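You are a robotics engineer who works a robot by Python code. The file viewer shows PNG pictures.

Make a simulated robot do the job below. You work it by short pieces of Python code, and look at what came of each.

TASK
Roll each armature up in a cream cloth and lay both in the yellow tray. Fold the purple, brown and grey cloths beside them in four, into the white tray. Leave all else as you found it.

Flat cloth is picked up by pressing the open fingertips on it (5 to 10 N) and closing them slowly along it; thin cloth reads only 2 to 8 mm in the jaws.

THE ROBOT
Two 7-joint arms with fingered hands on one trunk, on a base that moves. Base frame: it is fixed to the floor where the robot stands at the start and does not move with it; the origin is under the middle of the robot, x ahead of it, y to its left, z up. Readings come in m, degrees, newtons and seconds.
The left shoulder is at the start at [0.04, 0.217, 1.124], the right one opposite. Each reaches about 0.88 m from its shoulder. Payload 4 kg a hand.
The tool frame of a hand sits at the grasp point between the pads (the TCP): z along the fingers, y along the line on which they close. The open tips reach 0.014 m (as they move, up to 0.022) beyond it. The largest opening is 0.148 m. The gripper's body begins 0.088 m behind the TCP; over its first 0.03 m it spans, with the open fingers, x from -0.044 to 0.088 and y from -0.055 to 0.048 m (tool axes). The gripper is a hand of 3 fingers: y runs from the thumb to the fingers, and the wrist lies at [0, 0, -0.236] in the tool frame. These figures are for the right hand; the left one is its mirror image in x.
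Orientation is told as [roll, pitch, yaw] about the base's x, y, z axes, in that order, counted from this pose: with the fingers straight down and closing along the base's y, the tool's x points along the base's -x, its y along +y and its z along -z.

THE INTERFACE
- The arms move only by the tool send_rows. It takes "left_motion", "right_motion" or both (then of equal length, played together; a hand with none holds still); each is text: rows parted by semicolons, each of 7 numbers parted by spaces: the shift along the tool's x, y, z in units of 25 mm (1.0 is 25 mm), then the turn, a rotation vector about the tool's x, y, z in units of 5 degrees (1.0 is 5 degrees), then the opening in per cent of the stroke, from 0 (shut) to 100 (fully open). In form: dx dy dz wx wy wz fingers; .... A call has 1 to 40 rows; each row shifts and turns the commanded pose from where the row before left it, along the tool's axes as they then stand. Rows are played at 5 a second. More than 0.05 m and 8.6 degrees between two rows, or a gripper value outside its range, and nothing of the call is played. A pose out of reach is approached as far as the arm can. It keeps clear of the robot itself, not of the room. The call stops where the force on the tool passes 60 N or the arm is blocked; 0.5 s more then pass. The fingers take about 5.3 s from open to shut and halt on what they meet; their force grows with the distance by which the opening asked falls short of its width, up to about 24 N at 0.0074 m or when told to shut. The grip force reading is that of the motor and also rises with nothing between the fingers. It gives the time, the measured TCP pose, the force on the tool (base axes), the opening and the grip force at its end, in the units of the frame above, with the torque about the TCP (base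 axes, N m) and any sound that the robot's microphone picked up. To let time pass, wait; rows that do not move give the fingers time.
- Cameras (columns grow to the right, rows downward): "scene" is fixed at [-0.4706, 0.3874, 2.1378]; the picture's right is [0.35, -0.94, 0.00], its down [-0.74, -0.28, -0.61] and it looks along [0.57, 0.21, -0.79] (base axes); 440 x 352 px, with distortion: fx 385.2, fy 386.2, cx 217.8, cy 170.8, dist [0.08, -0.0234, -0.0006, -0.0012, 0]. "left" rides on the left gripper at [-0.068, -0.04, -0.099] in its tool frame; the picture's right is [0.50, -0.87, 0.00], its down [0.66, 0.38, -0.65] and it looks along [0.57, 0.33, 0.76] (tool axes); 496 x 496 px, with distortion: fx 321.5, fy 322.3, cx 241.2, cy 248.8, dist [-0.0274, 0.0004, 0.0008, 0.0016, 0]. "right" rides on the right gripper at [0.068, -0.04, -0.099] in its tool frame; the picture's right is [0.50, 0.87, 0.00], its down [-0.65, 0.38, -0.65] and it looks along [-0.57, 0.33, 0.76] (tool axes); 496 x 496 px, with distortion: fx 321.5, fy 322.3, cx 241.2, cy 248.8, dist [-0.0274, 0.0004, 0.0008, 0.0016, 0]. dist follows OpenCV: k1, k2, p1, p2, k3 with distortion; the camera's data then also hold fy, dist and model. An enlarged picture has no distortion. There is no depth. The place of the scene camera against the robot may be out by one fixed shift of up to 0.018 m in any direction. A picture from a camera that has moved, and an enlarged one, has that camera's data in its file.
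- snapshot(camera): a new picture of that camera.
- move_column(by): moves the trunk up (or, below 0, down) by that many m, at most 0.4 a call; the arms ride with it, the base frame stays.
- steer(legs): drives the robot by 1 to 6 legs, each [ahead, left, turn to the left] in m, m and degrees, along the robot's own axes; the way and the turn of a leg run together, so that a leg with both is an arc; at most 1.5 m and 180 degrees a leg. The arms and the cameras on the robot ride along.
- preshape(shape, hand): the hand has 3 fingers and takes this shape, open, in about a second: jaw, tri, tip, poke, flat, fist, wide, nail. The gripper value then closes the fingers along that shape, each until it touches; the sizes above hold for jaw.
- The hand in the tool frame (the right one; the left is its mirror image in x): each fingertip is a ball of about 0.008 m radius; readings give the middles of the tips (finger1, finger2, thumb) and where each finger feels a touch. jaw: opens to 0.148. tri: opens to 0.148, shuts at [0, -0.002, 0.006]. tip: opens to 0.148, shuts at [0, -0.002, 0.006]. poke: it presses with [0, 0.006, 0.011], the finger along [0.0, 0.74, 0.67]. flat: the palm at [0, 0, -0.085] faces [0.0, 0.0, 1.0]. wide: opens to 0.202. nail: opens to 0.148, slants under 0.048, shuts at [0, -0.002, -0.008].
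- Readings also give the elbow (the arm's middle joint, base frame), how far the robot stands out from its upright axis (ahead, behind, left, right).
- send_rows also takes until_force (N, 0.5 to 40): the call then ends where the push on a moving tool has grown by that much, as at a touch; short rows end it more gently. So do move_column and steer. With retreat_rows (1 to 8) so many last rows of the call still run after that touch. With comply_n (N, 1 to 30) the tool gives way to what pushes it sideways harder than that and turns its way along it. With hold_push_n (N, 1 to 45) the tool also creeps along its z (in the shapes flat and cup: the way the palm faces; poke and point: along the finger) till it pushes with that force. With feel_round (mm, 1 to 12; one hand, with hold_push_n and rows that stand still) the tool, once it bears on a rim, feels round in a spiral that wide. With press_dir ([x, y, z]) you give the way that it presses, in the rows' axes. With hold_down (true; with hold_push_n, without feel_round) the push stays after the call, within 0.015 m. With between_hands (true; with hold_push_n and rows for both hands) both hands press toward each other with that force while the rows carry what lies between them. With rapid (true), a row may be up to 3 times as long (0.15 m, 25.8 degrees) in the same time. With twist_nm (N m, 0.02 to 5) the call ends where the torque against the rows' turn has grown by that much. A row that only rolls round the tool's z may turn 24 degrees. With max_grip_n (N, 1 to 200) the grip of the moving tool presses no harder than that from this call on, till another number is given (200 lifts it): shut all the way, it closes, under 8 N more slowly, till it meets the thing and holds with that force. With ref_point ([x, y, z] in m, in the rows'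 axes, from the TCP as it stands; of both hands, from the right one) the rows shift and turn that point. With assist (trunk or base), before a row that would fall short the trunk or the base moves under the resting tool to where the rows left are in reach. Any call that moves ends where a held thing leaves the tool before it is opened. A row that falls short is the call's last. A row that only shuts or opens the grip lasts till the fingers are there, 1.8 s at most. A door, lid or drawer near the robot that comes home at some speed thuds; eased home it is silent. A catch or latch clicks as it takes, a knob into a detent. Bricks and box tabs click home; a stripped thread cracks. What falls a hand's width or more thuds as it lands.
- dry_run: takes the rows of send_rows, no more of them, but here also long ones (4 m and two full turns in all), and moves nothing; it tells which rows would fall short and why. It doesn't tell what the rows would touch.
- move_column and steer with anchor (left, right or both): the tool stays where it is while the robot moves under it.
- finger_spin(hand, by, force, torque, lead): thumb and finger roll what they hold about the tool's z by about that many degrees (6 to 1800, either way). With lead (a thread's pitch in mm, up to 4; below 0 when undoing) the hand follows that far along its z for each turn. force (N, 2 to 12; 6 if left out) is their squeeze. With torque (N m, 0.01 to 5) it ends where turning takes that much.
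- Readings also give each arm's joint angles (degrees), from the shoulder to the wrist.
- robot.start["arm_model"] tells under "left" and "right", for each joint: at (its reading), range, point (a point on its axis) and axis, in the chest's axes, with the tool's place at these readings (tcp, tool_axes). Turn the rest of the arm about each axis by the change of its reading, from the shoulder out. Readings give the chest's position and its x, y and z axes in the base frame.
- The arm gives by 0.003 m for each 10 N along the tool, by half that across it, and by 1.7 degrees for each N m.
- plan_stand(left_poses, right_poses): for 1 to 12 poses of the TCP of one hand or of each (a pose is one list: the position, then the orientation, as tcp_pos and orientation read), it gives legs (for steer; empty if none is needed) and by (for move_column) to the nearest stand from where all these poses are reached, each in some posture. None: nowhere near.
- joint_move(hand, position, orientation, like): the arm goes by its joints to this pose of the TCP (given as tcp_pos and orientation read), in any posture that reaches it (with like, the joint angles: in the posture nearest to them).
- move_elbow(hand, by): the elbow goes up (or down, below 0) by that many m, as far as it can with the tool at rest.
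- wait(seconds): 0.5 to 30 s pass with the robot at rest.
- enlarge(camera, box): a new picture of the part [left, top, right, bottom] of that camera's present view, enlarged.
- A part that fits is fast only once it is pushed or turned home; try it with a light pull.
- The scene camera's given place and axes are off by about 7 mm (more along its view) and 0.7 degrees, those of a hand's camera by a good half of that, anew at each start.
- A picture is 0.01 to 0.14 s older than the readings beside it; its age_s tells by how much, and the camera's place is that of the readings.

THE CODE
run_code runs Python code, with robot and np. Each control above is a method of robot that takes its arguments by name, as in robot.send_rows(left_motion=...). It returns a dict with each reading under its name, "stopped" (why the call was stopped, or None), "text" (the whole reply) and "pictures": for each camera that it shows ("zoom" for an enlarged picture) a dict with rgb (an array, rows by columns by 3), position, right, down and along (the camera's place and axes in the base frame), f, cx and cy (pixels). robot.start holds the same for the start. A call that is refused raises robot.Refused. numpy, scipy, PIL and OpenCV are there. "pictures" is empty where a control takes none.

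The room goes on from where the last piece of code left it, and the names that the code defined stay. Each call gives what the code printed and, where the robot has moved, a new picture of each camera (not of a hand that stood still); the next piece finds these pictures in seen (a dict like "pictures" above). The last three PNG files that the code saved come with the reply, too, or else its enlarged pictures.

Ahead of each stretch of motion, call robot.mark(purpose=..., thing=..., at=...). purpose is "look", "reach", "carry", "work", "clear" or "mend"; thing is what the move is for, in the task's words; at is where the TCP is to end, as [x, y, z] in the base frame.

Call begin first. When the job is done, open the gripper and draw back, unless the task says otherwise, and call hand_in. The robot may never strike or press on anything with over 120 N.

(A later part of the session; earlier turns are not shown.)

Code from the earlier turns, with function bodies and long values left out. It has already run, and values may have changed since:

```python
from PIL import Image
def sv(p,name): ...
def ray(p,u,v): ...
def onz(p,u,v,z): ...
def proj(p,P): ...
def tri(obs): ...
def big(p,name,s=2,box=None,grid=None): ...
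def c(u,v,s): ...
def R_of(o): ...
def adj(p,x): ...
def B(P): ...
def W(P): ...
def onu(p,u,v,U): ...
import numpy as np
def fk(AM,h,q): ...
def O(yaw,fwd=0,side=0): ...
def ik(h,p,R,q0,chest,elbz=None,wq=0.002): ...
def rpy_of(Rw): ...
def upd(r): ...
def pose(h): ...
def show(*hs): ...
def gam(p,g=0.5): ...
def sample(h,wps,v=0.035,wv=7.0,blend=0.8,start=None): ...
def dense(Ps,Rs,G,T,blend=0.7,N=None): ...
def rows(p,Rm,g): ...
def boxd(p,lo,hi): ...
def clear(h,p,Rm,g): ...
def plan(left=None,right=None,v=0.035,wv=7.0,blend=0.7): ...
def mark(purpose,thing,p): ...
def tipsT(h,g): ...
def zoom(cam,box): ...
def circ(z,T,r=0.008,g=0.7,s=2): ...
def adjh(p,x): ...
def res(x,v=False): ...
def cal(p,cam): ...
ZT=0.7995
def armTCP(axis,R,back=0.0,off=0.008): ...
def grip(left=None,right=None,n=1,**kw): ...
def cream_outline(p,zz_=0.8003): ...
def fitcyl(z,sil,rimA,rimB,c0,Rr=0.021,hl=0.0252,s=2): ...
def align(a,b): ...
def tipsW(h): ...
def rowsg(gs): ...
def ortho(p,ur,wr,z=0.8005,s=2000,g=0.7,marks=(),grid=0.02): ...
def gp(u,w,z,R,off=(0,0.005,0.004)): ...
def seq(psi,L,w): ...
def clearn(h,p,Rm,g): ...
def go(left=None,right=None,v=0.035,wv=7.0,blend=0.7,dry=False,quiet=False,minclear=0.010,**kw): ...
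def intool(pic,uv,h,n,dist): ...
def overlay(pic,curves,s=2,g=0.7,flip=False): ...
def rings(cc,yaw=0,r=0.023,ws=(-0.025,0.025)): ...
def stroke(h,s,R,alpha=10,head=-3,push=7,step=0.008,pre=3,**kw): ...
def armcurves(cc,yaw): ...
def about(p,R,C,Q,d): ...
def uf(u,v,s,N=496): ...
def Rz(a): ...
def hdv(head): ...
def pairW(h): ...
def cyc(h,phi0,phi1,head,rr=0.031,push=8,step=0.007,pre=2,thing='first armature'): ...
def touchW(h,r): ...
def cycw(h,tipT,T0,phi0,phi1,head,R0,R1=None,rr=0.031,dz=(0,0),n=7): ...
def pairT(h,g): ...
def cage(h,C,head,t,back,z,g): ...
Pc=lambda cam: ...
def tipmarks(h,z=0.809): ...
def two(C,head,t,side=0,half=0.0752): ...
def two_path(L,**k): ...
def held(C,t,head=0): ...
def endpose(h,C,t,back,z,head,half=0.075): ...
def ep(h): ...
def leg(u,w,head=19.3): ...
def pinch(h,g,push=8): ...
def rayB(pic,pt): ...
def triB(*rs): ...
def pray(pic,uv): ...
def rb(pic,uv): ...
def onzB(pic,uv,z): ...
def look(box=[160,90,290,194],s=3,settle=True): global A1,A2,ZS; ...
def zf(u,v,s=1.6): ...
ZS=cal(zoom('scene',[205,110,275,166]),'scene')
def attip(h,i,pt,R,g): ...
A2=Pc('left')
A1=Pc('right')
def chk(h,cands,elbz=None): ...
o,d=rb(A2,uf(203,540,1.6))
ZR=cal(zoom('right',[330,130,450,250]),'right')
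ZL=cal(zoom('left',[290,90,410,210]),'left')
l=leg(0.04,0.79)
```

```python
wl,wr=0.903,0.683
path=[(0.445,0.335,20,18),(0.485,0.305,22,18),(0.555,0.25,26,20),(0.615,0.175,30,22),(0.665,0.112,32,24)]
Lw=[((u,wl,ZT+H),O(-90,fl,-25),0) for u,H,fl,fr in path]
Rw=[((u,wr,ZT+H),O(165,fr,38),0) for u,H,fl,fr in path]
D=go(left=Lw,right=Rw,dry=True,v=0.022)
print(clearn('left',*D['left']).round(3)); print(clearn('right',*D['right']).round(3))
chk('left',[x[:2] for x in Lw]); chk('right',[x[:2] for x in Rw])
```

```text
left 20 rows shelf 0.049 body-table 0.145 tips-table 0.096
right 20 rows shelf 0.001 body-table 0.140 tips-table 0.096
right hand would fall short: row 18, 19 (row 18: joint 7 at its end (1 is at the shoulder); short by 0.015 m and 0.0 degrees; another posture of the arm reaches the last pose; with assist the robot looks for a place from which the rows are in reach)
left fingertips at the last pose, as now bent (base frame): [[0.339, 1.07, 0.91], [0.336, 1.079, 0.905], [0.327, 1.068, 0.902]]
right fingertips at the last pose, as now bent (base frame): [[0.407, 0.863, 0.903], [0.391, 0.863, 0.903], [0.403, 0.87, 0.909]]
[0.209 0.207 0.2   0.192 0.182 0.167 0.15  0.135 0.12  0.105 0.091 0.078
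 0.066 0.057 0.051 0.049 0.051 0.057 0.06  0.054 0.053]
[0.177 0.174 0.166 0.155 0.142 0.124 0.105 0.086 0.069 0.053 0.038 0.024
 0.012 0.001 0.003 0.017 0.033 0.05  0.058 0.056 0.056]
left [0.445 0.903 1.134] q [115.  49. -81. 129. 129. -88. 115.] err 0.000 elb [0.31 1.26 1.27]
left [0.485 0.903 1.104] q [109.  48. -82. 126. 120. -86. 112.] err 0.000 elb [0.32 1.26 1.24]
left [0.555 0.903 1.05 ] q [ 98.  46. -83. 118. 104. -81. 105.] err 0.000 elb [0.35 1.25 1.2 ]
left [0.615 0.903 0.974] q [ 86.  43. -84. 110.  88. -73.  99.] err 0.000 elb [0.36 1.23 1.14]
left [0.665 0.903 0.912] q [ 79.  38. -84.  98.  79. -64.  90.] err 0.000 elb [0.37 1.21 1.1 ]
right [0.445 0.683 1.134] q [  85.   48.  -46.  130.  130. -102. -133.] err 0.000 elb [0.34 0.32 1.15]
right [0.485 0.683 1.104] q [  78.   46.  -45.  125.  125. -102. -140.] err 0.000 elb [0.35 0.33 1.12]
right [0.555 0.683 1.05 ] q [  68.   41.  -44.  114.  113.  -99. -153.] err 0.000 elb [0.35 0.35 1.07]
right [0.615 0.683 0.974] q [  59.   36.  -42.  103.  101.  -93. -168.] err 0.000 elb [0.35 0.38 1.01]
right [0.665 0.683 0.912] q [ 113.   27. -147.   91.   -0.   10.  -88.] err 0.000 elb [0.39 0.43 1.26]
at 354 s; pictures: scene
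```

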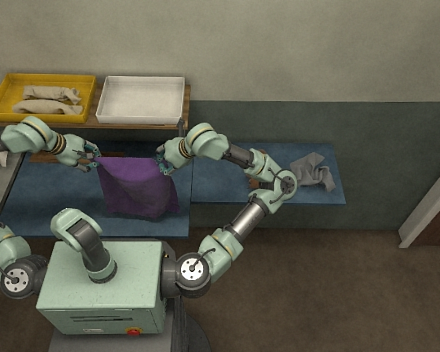

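```python
path=[(0.445,0.335,20,18,163),(0.485,0.30,22,18,158),(0.55,0.24,26,18,148),(0.605,0.165,30,18,140),(0.66,0.108,32,20,135)]
Lw=[((u,wl,ZT+H),O(-90,fl,-25),0) for u,H,fl,fr,y in path]
Rw=[((u,wr,ZT+H),O(y,fr,40),0) for u,H,fl,fr,y in path]
D=go(left=Lw,right=Rw,dry=True,v=0.022)
print(clearn('right',*D['right']).round(3))
chk('right',[x[:2] for x in Rw])
```

```text
left 19 rows shelf 0.059 body-table 0.141 tips-table 0.092
right 19 rows shelf 0.024 body-table 0.136 tips-table 0.091
every row is in reach
left fingertips at the last pose, as now bent (base frame): [[0.334, 1.069, 0.907], [0.331, 1.078, 0.901], [0.322, 1.066, 0.898]]
right fingertips at the last pose, as now bent (base frame): [[0.398, 0.861, 0.898], [0.384, 0.866, 0.905], [0.399, 0.868, 0.905]]
[0.177 0.174 0.164 0.152 0.137 0.117 0.098 0.08  0.064 0.049 0.035 0.024
 0.025 0.036 0.05  0.053 0.06  0.06  0.058 0.057]
right [0.445 0.683 1.134] q [  83.   49.  -44.  130.  129. -100. -132.] err 0.000 elb [0.34 0.31 1.14]
right [0.485 0.683 1.1  ] q [  76.   47.  -45.  125.  123.  -98. -135.] err 0.000 elb [0.34 0.32 1.11]
right [0.55  0.683 1.039] q [  67.   43.  -46.  114.  114.  -95. -139.] err 0.000 elb [0.35 0.34 1.06]
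right [0.605 0.683 0.964] q [  59.   38.  -45.  102.  105.  -89. -147.] err 0.000 elb [0.35 0.37 1.02]
right [0.66  0.683 0.908] q [  56.   32.  -44.   87.   99.  -83. -156.] err 0.000 elb [0.35 0.4  0.99]
at 354 s; pictures: scene
```

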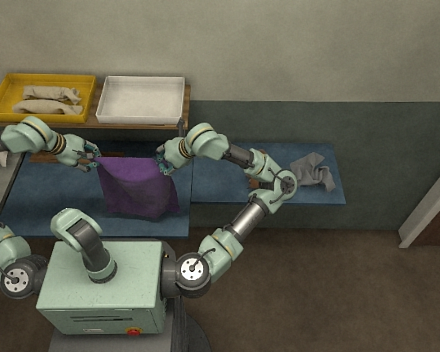

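```python
mark('work','purple cloth',Lw[-1][0])
r=go(left=Lw,right=Rw,v=0.022); show()
look([90,140,220,244],settle=False)
```

```text
left 19 rows shelf 0.059 body-table 0.141 tips-table 0.092
right 19 rows shelf 0.024 body-table 0.136 tips-table 0.091
t 358.3 stopped None base [0.0371 0.793 ] 19.3 chest z 1.1525
left [0.6597 0.9041 0.9078] rpy [ 31.8 -24.8 -89.9] F [1.7 0.7 2.1] w 0.0 g 24.3 q [ 78.  39. -84. 101.  78. -65.  93.] elb [0.37 1.22 1.1 ]
right [0.6598 0.6833 0.9079] rpy [-41.8 -15.5 133.7] F [-0.4 -0.9 -0.6] w 0.0 g 24.0 q [  55.   32.  -43.   90.   98.  -84. -154.] elb [0.35 0.4  0.99]
at 359 s; pictures: scene, right, left, a.png, z.png
```

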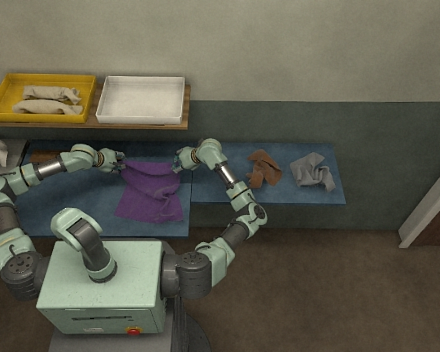

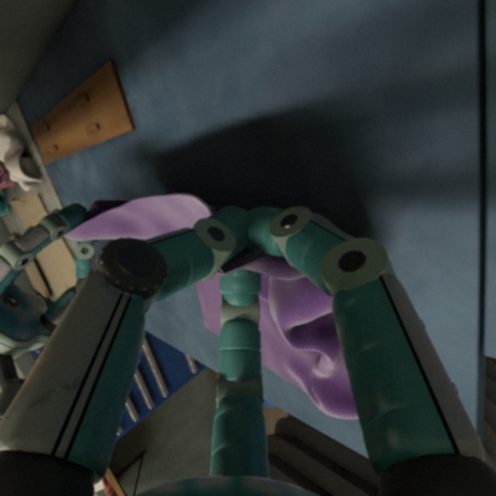

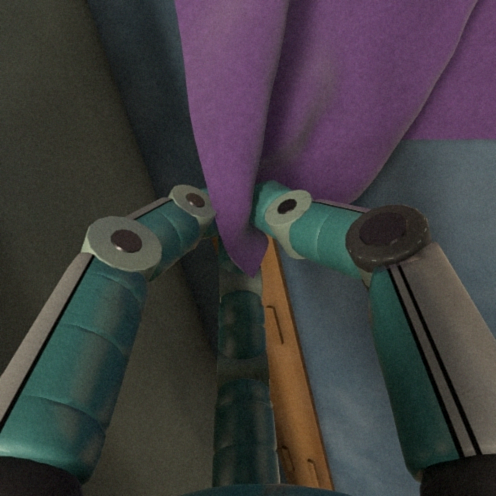

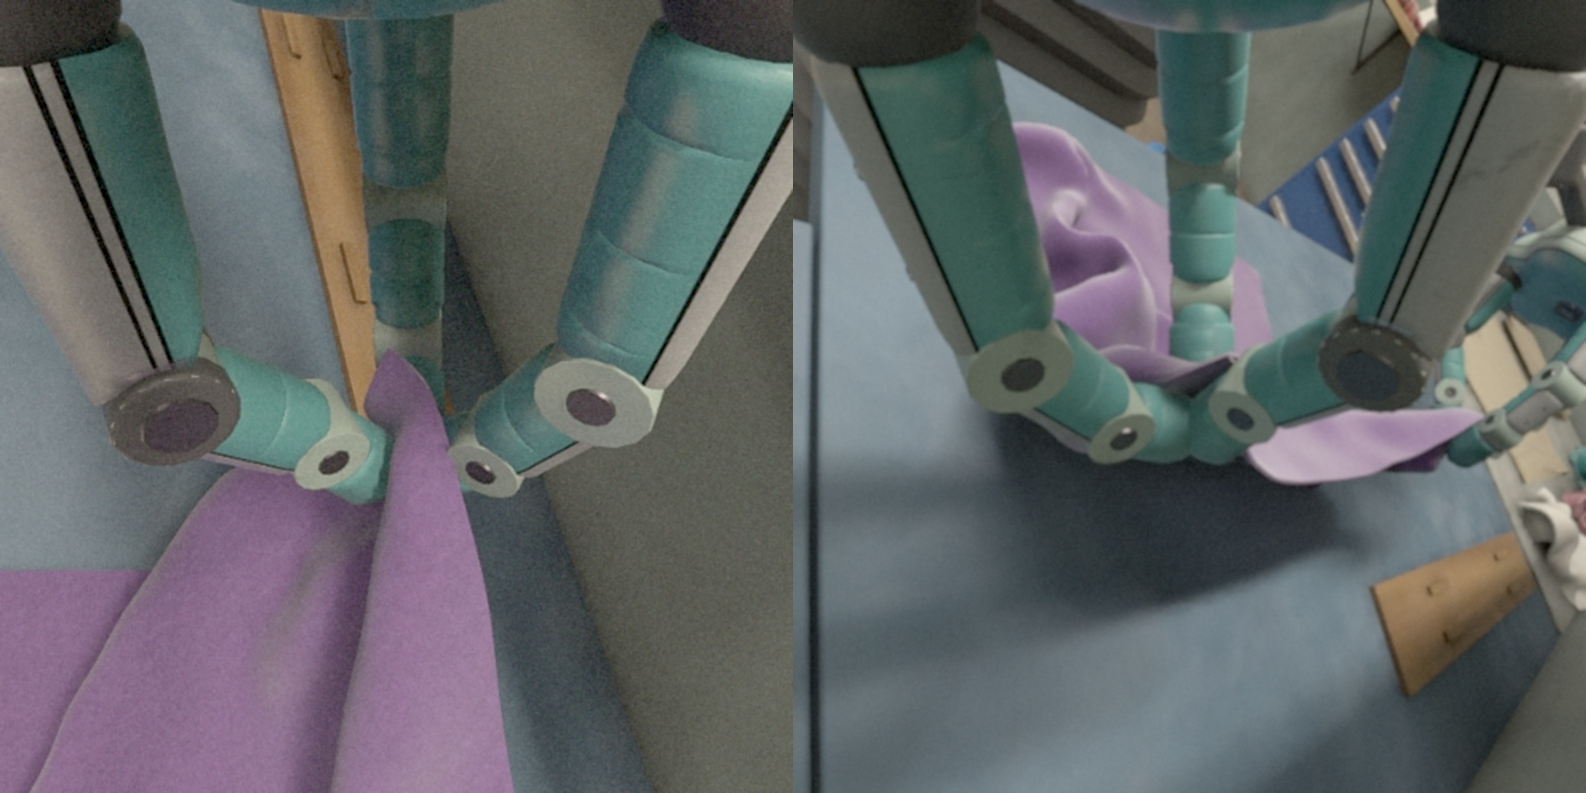

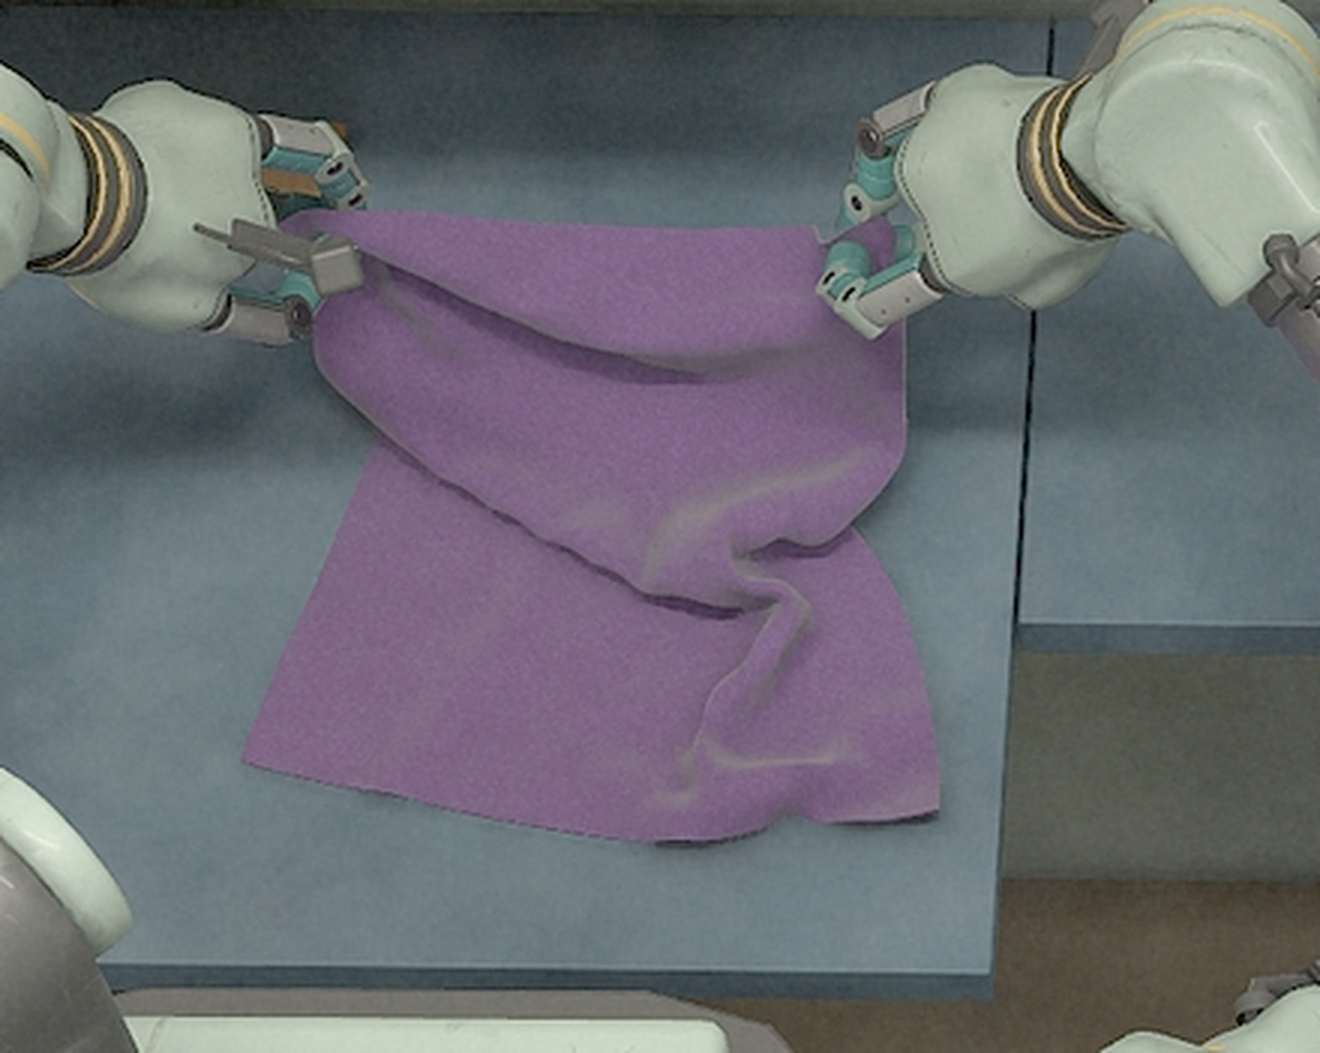

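```python
Image.fromarray(ortho(ZS,(0.38,0.80),(0.60,1.0),z=0.802,s=2400,g=0.6)).save('o.png')
```

```text
at 359 s; pictures: o.png
```

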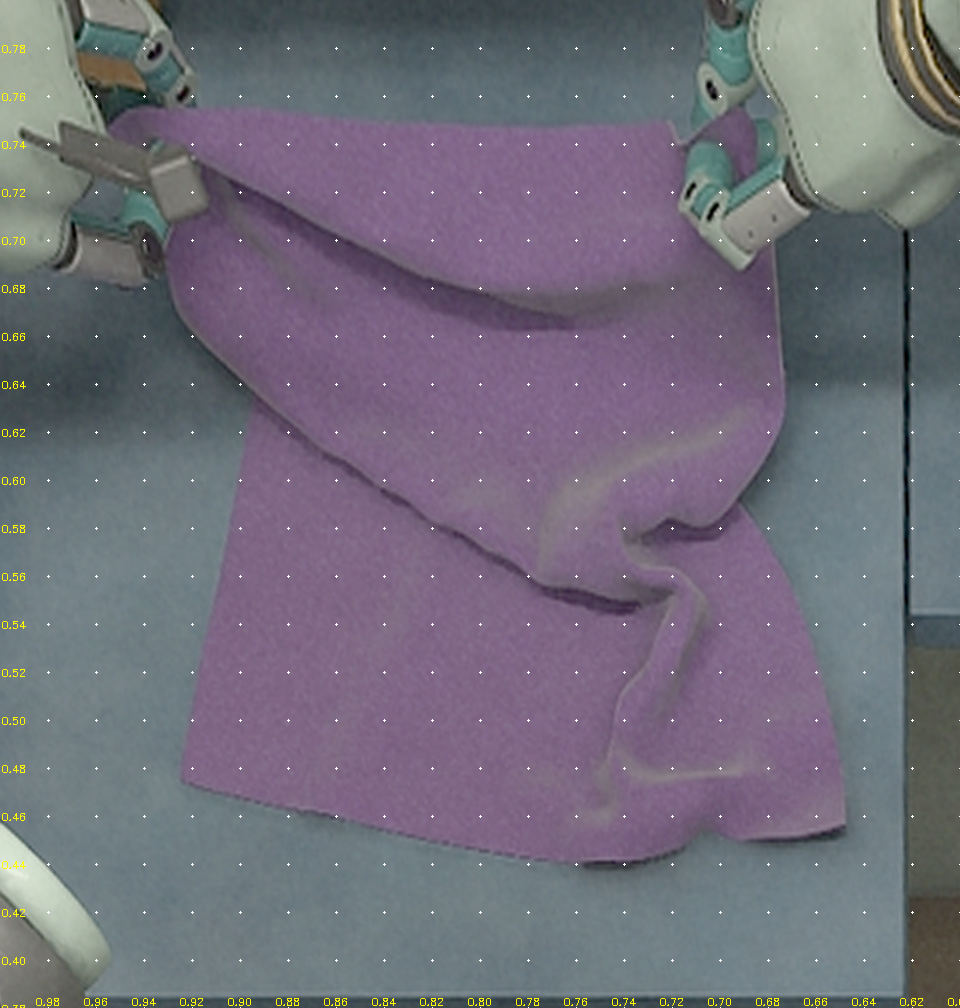

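```python
wl,wr=0.912,0.680
P1=[(0.605,0.165,30,18,140),(0.535,0.26,22,15,150),(0.43,0.35,12,8,160),(0.345,0.345,5,3,165),(0.345,0.30,5,3,165)]
P2=[(0.345,0.23,3,0,165),(0.40,0.185,10,6,162),(0.53,0.145,24,15,148),(0.68,0.10,32,20,133)]
mk=lambda P:([((u,wl,ZT+H),O(-90,fl,-25),0) for u,H,fl,fr,y in P],[((u,wr,ZT+H),O(y,fr,40),0) for u,H,fl,fr,y in P])
Lw,Rw=mk(P1+P2)
D=go(left=Lw,right=Rw,dry=True,v=0.03)
chk('left',[x[:2] for x in Lw]); chk('right',[x[:2] for x in Rw])
```

```text
left 33 rows shelf 0.043 body-table 0.133 tips-table 0.084
right 33 rows shelf 0.022 body-table 0.128 tips-table 0.083
every row is in reach
left fingertips at the last pose, as now bent (base frame): [[0.351, 1.082, 0.899], [0.348, 1.092, 0.893], [0.339, 1.08, 0.89]]
right fingertips at the last pose, as now bent (base frame): [[0.418, 0.865, 0.89], [0.404, 0.87, 0.896], [0.419, 0.872, 0.896]]
left [0.605 0.912 0.964] q [ 85.  45. -84. 113.  86. -72. 100.] err 0.000 elb [0.35 1.24 1.13]
left [0.535 0.912 1.06 ] q [101.  47. -84. 119. 112. -82. 103.] err 0.000 elb [0.34 1.26 1.21]
left [0.43  0.912 1.15 ] q [118.  49. -82. 123. 142. -91. 108.] err 0.000 elb [0.3  1.27 1.28]
left [0.345 0.912 1.144] q [122.  52. -81. 133. 152. -89. 113.] err 0.000 elb [0.28 1.28 1.29]
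left [0.345 0.912 1.1  ] q [116.  54. -82. 139. 143. -85. 114.] err 0.000 elb [0.29 1.28 1.26]
left [0.345 0.912 1.03 ] q [105.  54. -85. 143. 129. -80. 113.] err 0.000 elb [0.3  1.29 1.22]
left [0.4   0.912 0.984] q [ 96.  54. -87. 140. 111. -79. 113.] err 0.000 elb [0.31 1.29 1.18]
left [0.53  0.912 0.944] q [ 86.  49. -87. 125.  88. -74. 106.] err 0.000 elb [0.34 1.26 1.14]
left [0.68  0.912 0.9  ] q [ 79.  38. -86.  94.  79. -60.  86.] err 0.000 elb [0.38 1.21 1.1 ]
right [0.605 0.68  0.964] q [  59.   39.  -45.  102.  106.  -90. -147.] err 0.000 elb [0.35 0.36 1.02]
right [0.535 0.68  1.06 ] q [  71.   44.  -47.  114.  120.  -97. -140.] err 0.000 elb [0.35 0.34 1.08]
right [0.43 0.68 1.15] q [  87.   49.  -47.  123.  143. -101. -135.] err 0.000 elb [0.34 0.32 1.16]
right [0.345 0.68  1.144] q [  88.   52.  -44.  135.  150.  -97. -133.] err 0.000 elb [0.32 0.3  1.17]
right [0.345 0.68  1.1  ] q [  80.   54.  -43.  140.  143.  -94. -135.] err 0.000 elb [0.31 0.29 1.13]
right [0.345 0.68  1.03 ] q [  66.   55.  -43.  142.  133.  -92. -142.] err 0.000 elb [0.29 0.29 1.08]
right [0.4   0.68  0.984] q [  56.   53.  -44.  137.  119.  -91. -146.] err 0.000 elb [0.29 0.29 1.04]
right [0.53  0.68  0.944] q [  53.   45.  -45.  117.  106.  -88. -148.] err 0.000 elb [0.31 0.33 1.  ]
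right [0.68 0.68 0.9 ] q [  57.   30.  -44.   81.   99.  -83. -158.] err 0.000 elb [0.36 0.41 0.99]
at 359 s; pictures: scene
```

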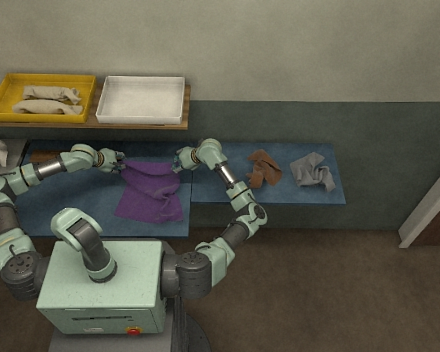

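```python
Lw,Rw=mk(P1[:-1])
mark('mend','purple cloth',Lw[-1][0])
r=go(left=Lw,right=Rw,v=0.026); show()
```

```text
left 19 rows shelf 0.058 body-table 0.142 tips-table 0.092
right 19 rows shelf 0.022 body-table 0.136 tips-table 0.092
t 363.4 stopped None base [0.0371 0.793 ] 19.3 chest z 1.1525
left [0.3447 0.9128 1.1427] rpy [  5.1 -25.3 -89.9] F [ 0.3 -1.4  2.1] w 0.0 g 23.7 q [123.  52. -81. 134. 151. -89. 114.] elb [0.28 1.28 1.29]
right [0.3457 0.6802 1.1449] rpy [-39.5  -7.3 166.4] F [0.1 0.7 0. ] w 0.0 g 24.3 q [  88.   53.  -43.  136.  150.  -98. -132.] elb [0.32 0.3  1.17]
at 364 s; pictures: scene, right, left
```

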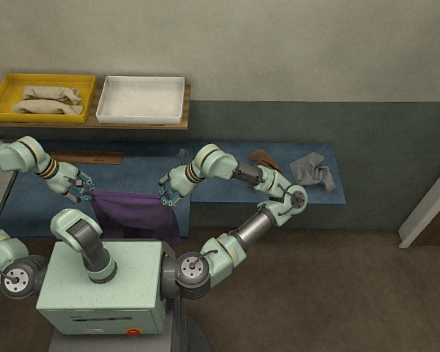

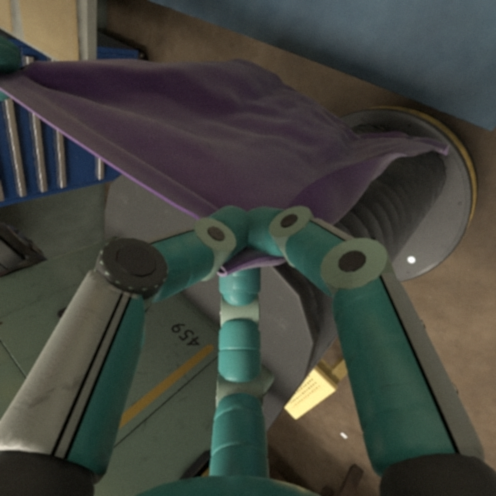

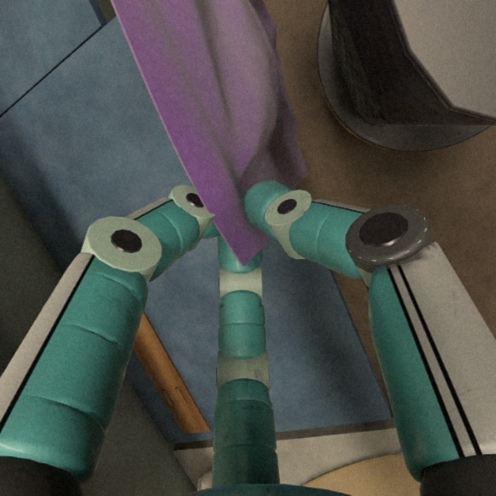

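```python
look([90,140,220,244])
```

```text
at 365 s; pictures: a.png, z.png
```

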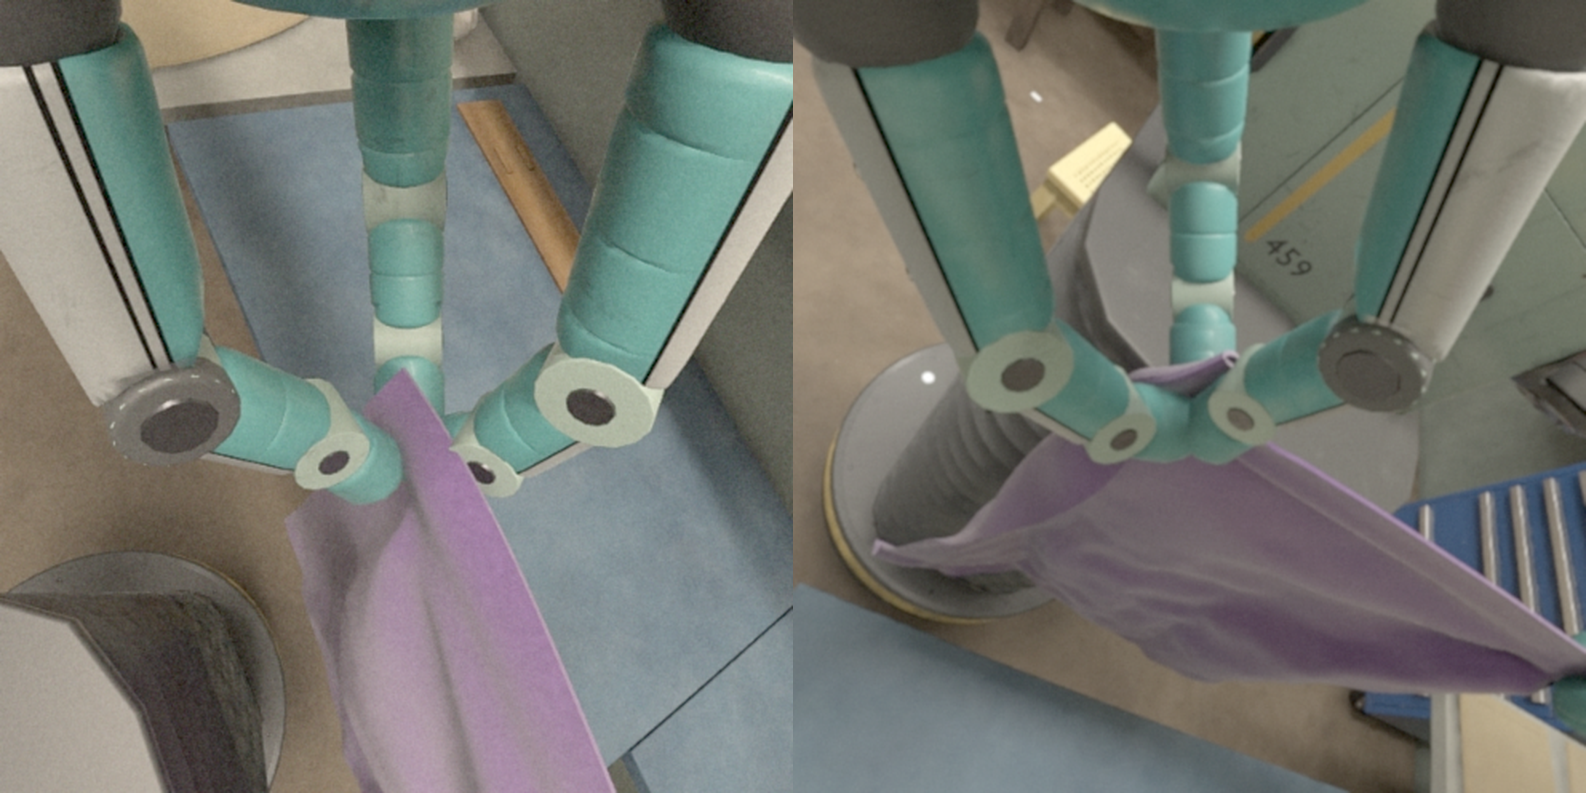

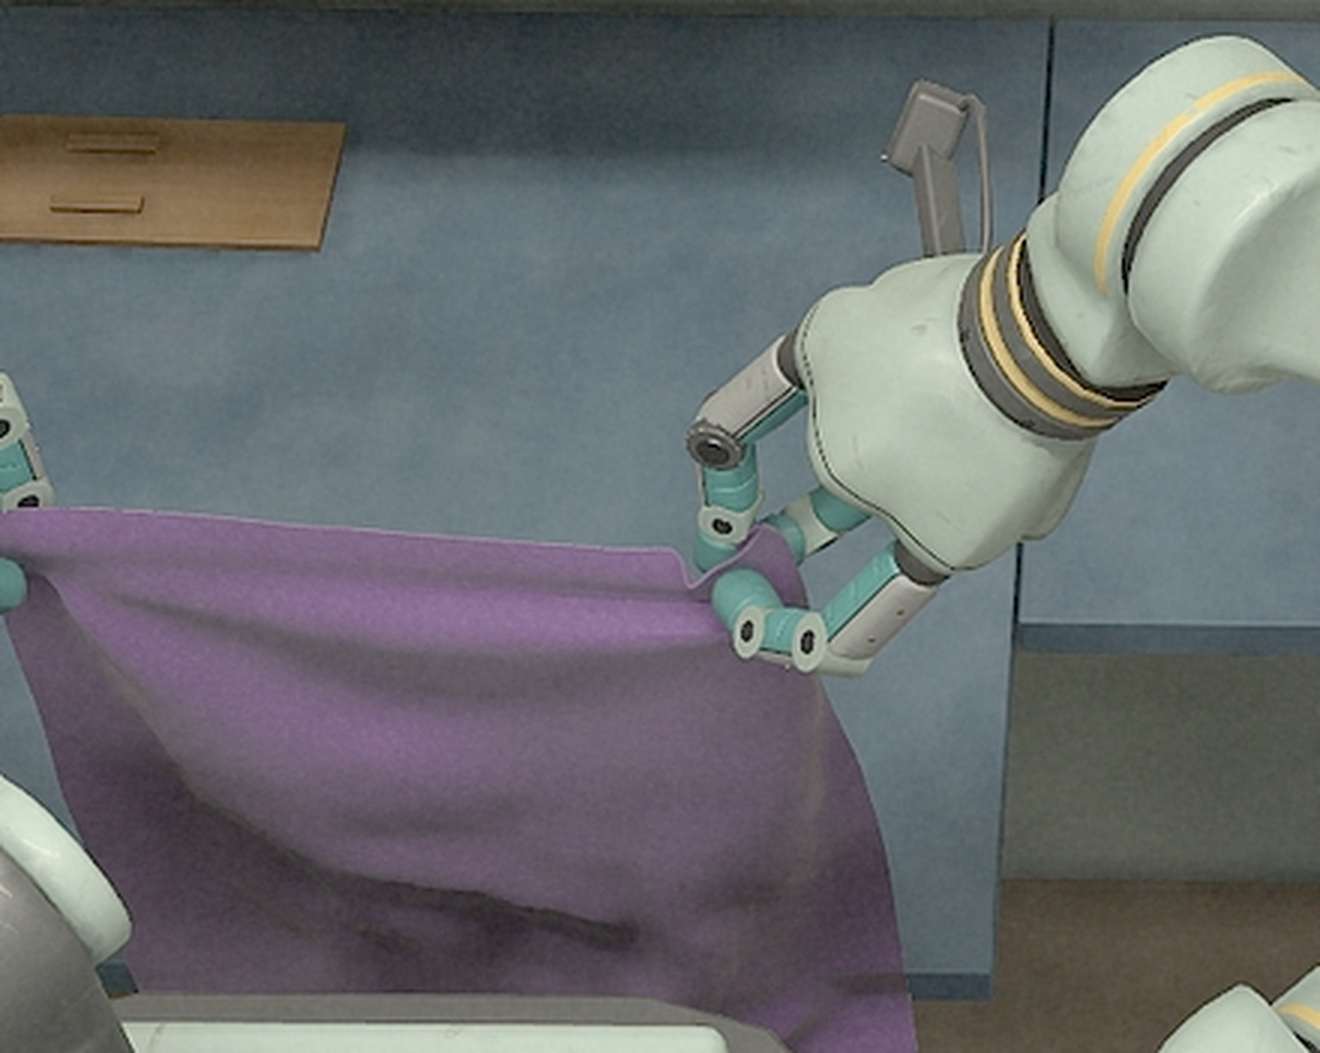

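```python
wl,wr=0.911,0.681
P2=[(0.345,0.22,3,0,165),(0.40,0.165,10,6,162),(0.53,0.125,24,15,148),(0.71,0.085,35,20,128)]
Lw,Rw=mk(P2)
D=go(left=Lw,right=Rw,dry=True,v=0.022)
mark('work','purple cloth',Lw[-1][0])
r=go(left=Lw,right=Rw,v=0.022); show()
look([90,140,220,244],settle=False)
Image.fromarray(ortho(ZS,(0.36,0.80),(0.60,1.0),z=0.802,s=2400,g=0.6)).save('z.png')
```

```text
left 26 rows shelf 0.040 body-table 0.115 tips-table 0.068
right 26 rows shelf 0.054 body-table 0.113 tips-table 0.068
every row is in reach
left fingertips at the last pose, as now bent (base frame): [[0.38, 1.092, 0.885], [0.377, 1.101, 0.88], [0.368, 1.089, 0.876]]
right fingertips at the last pose, as now bent (base frame): [[0.444, 0.876, 0.874], [0.431, 0.882, 0.882], [0.446, 0.883, 0.881]]
left 26 rows shelf 0.040 body-table 0.115 tips-table 0.068
right 26 rows shelf 0.054 body-table 0.113 tips-table 0.068
t 370.7 stopped None base [0.0371 0.793 ] 19.3 chest z 1.1535
left [0.7105 0.9112 0.8857] rpy [ 34.9 -25.1 -90.2] F [1.1 1.  2. ] w 0.0 g 23.9 q [ 75.  35. -82.  89.  75. -58.  83.] elb [0.38 1.2  1.08]
right [0.7092 0.6814 0.8837] rpy [-39.7 -20.4 128.1] F [-0.9 -0.5 -0.7] w 0.0 g 23.8 q [  57.   26.  -40.   72.   98.  -84. -160.] elb [0.37 0.44 0.99]
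at 371 s; pictures: scene, right, left, a.png, z.png
```

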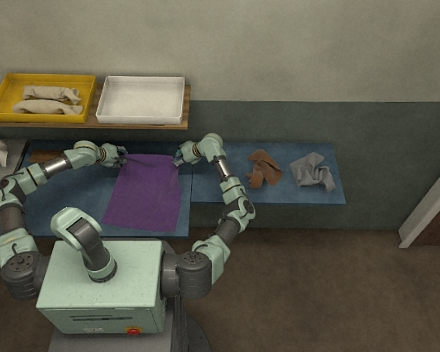

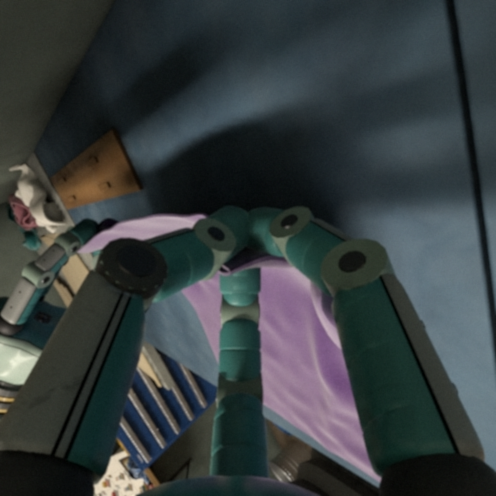

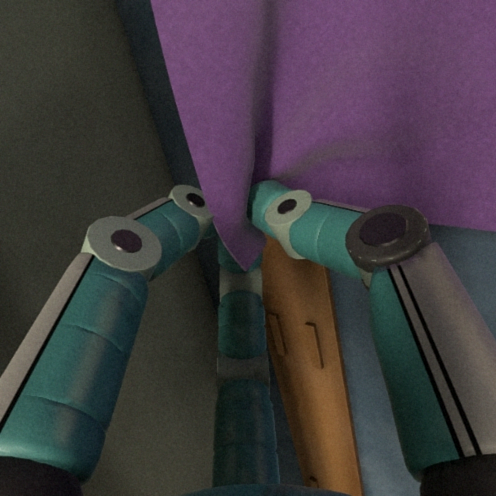

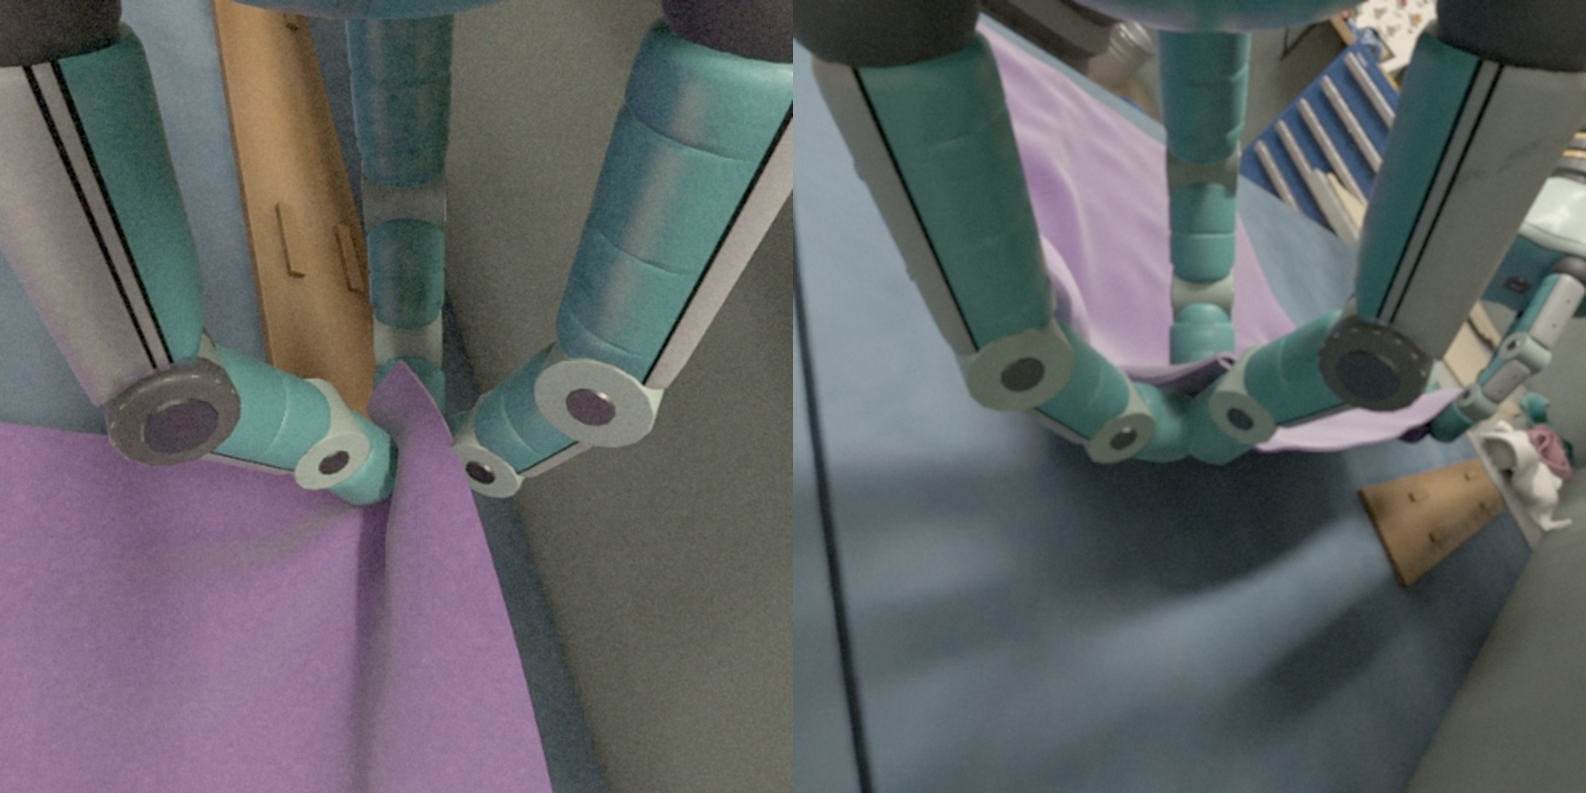

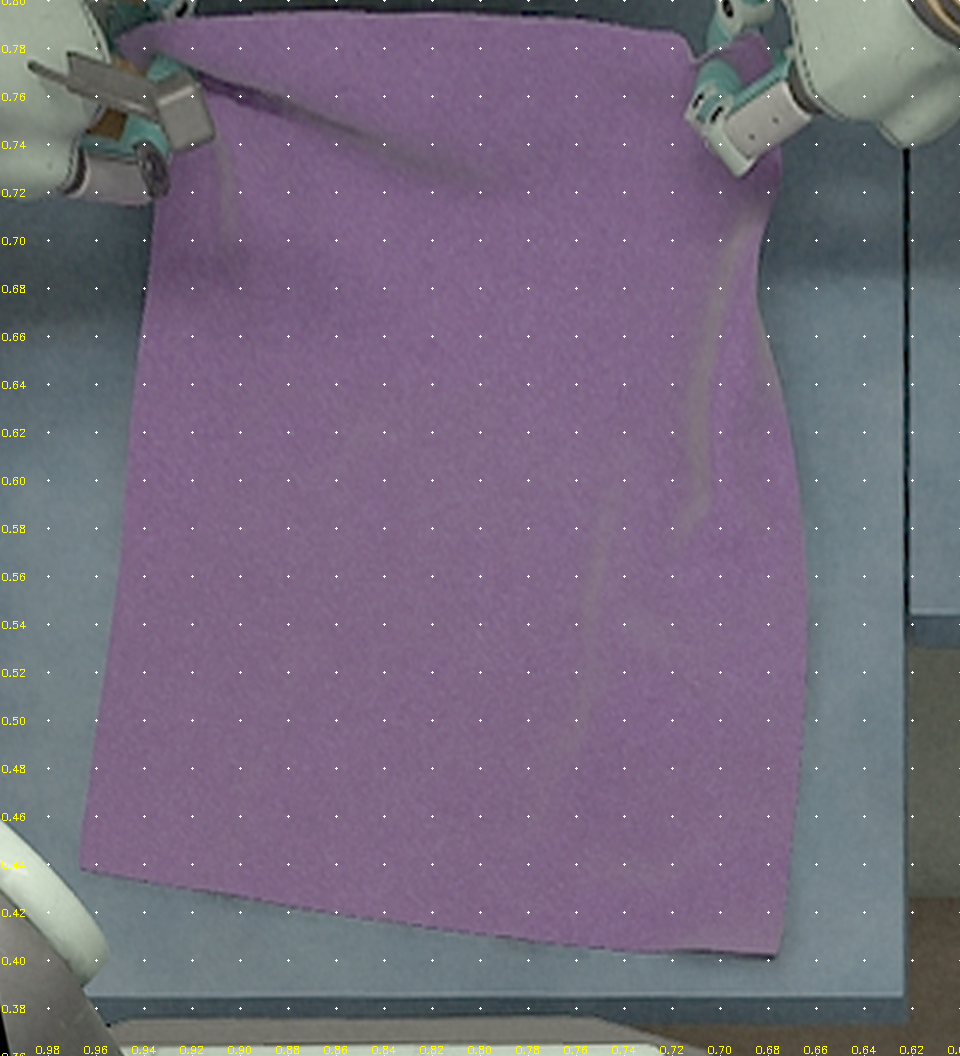

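```python
Lp=[(0.665,0.917,0.12,32),(0.585,0.930,0.13,36),(0.505,0.941,0.088,42),(0.464,0.947,0.04,45)]
Rp=[(0.65,0.690,0.12,20,135),(0.555,0.704,0.13,24,148),(0.472,0.715,0.088,28,158),(0.429,0.721,0.04,30,162)]
Lw=[((u,w,ZT+H),O(-95,f,-25),0) for u,w,H,f in Lp]
Rw=[((u,w,ZT+H),O(y,f,38),0) for u,w,H,f,y in Rp]
D=go(left=Lw,right=Rw,dry=True,v=0.02)
chk('left',[x[:2] for x in Lw]); chk('right',[x[:2] for x in Rw])
print(np.linalg.norm(D['left'][0]-D['right'][0],axis=1).round(3))
```

```text
left 19 rows shelf 0.038 body-table 0.059 tips-table 0.023
right 19 rows shelf 0.045 body-table 0.063 tips-table 0.024
every row is in reach
left fingertips at the last pose, as now bent (base frame): [[0.135, 1.044, 0.839], [0.133, 1.054, 0.835], [0.126, 1.042, 0.828]]
right fingertips at the last pose, as now bent (base frame): [[0.172, 0.82, 0.831], [0.156, 0.822, 0.83], [0.169, 0.828, 0.837]]
left [0.665 0.917 0.92 ] q [ 79.  40. -84.  99.  81. -64.  84.] err 0.000 elb [0.37 1.22 1.1 ]
left [0.585 0.93  0.93 ] q [ 76.  49. -82. 121.  70. -72. 102.] err 0.000 elb [0.33 1.26 1.1 ]
left [0.505 0.941 0.888] q [ 62.  54. -83. 139.  49. -81. 119.] err 0.000 elb [0.29 1.29 1.05]
left [0.464 0.947 0.84 ] q [ 50.  56. -86. 143.  30. -82. 124.] err 0.000 elb [0.25 1.29 1.01]
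right [0.65 0.69 0.92] q [  56.   32.  -43.   91.   98.  -88. -150.] err 0.000 elb [0.36 0.4  0.99]
right [0.555 0.704 0.93 ] q [  49.   38.  -44.  119.   89.  -90. -142.] err 0.000 elb [0.32 0.36 0.97]
right [0.472 0.715 0.888] q [  36.   41.  -45.  137.   72.  -91. -140.] err 0.000 elb [0.27 0.35 0.93]
right [0.429 0.721 0.84 ] q [  24.   40.  -48.  142.   57.  -87. -144.] err 0.000 elb [0.22 0.36 0.89]
[0.23  0.23  0.229 0.228 0.228 0.228 0.228 0.228 0.228 0.228 0.228 0.228
 0.228 0.228 0.228 0.228 0.229 0.229 0.229 0.229]
at 371 s; pictures: scene
```

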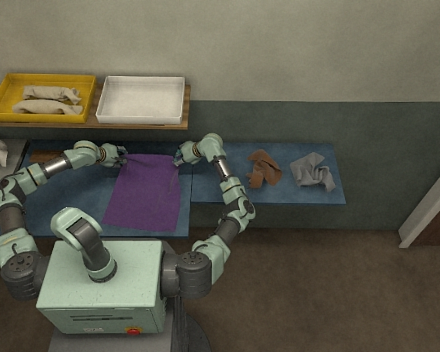

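```python
mark('work','purple cloth',Lw[-1][0])
r=go(left=Lw,right=Rw,v=0.02); show()
look([90,150,220,254],settle=False)
Image.fromarray(ortho(ZS,(0.36,0.70),(0.62,1.02),z=0.804,s=2600,g=0.6)).save('z.png')
```

```text
left 19 rows shelf 0.038 body-table 0.059 tips-table 0.023
right 19 rows shelf 0.045 body-table 0.063 tips-table 0.024
t 375.9 stopped None base [0.0371 0.793 ] 19.3 chest z 1.1532
left [0.4649 0.9456 0.8391] rpy [ 46.6 -21.3 -93.9] F [2.6 0.9 1.9] w 0.0 g 23.5 q [ 52.  55. -88. 143.  30. -84. 125.] elb [0.26 1.29 1.01]
right [0.4289 0.7206 0.8392] rpy [-46.1  10.4 146.9] F [-0.3 -0.3 -0.9] w 0.0 g 23.6 q [  24.   41.  -48.  142.   56.  -87. -144.] elb [0.21 0.35 0.9 ]
at 376 s; pictures: scene, right, left, a.png, z.png
```

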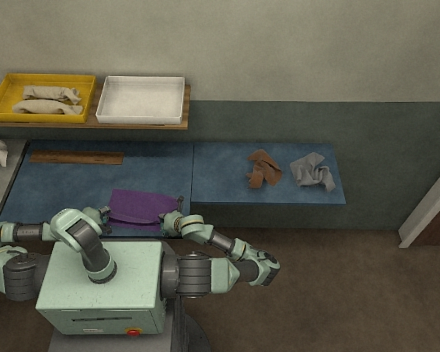

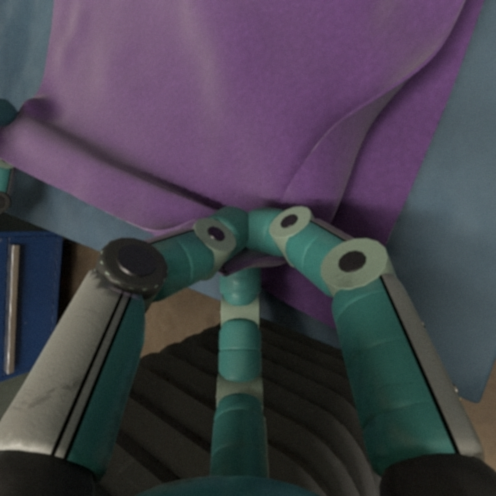

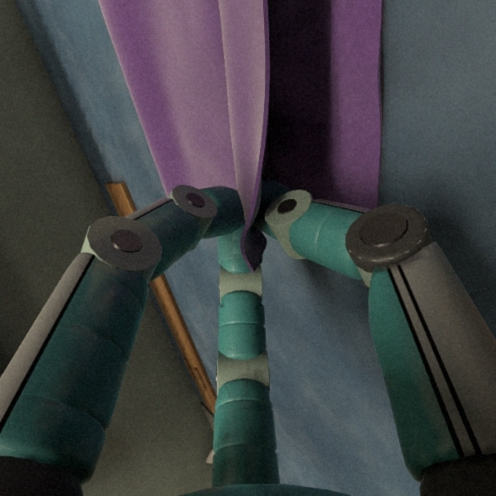

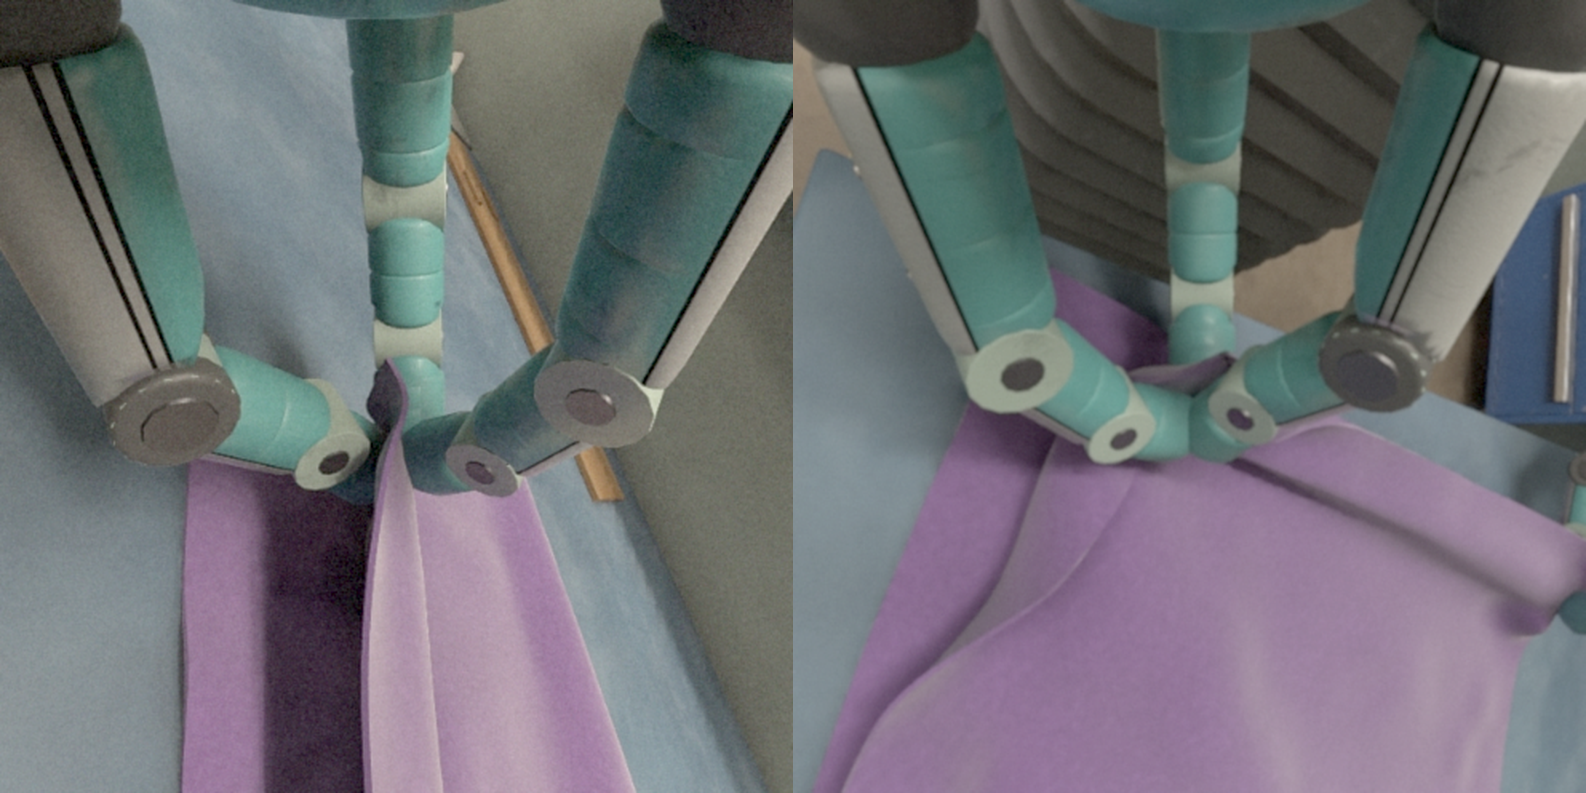

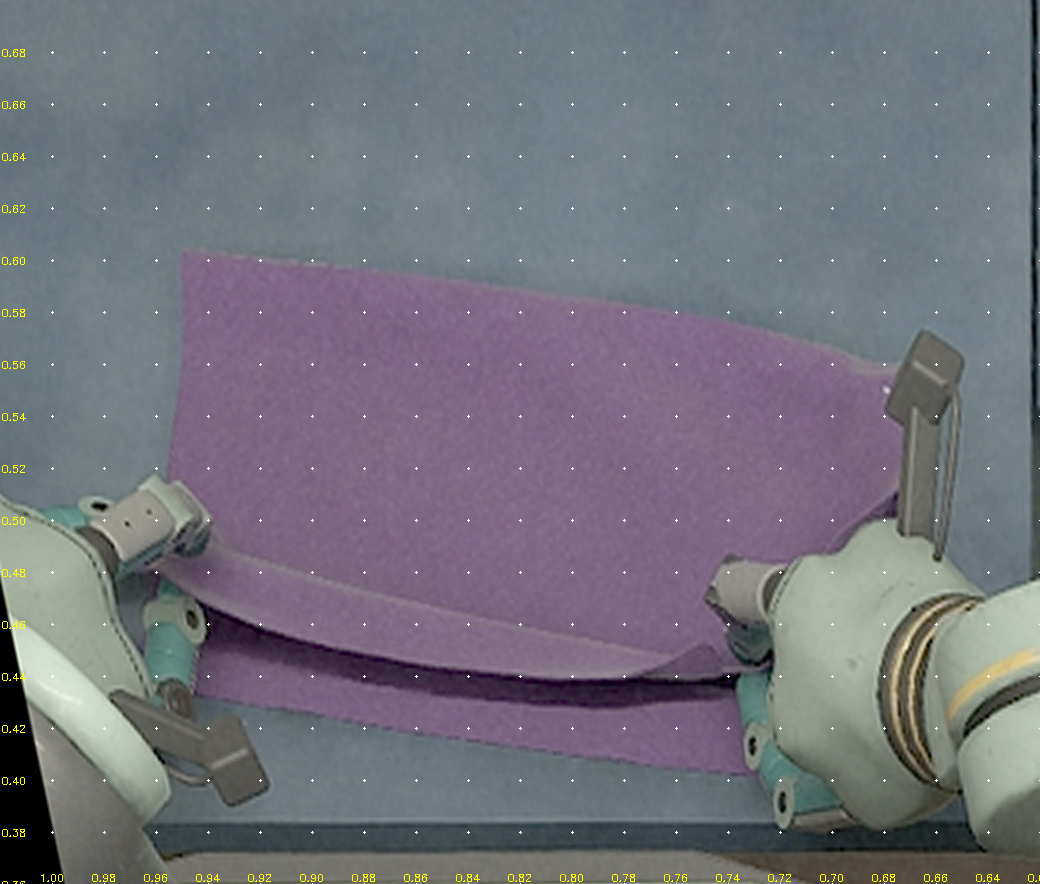

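```python
ZR=cal(zoom('right',[200,60,440,300]),'right'); ZL=cal(zoom('left',[180,0,420,240]),'left')
Image.fromarray(np.hstack([overlay(ZL,[],1.6,0.6,True),overlay(ZR,[],1.6,0.6,False)])).save('a.png')
Image.fromarray(ortho(A1,(0.38,0.62),(0.64,0.88),z=0.81,s=3600,g=0.6)).save('o.png')
```

```text
at 376 s; pictures: a.png, o.png
```

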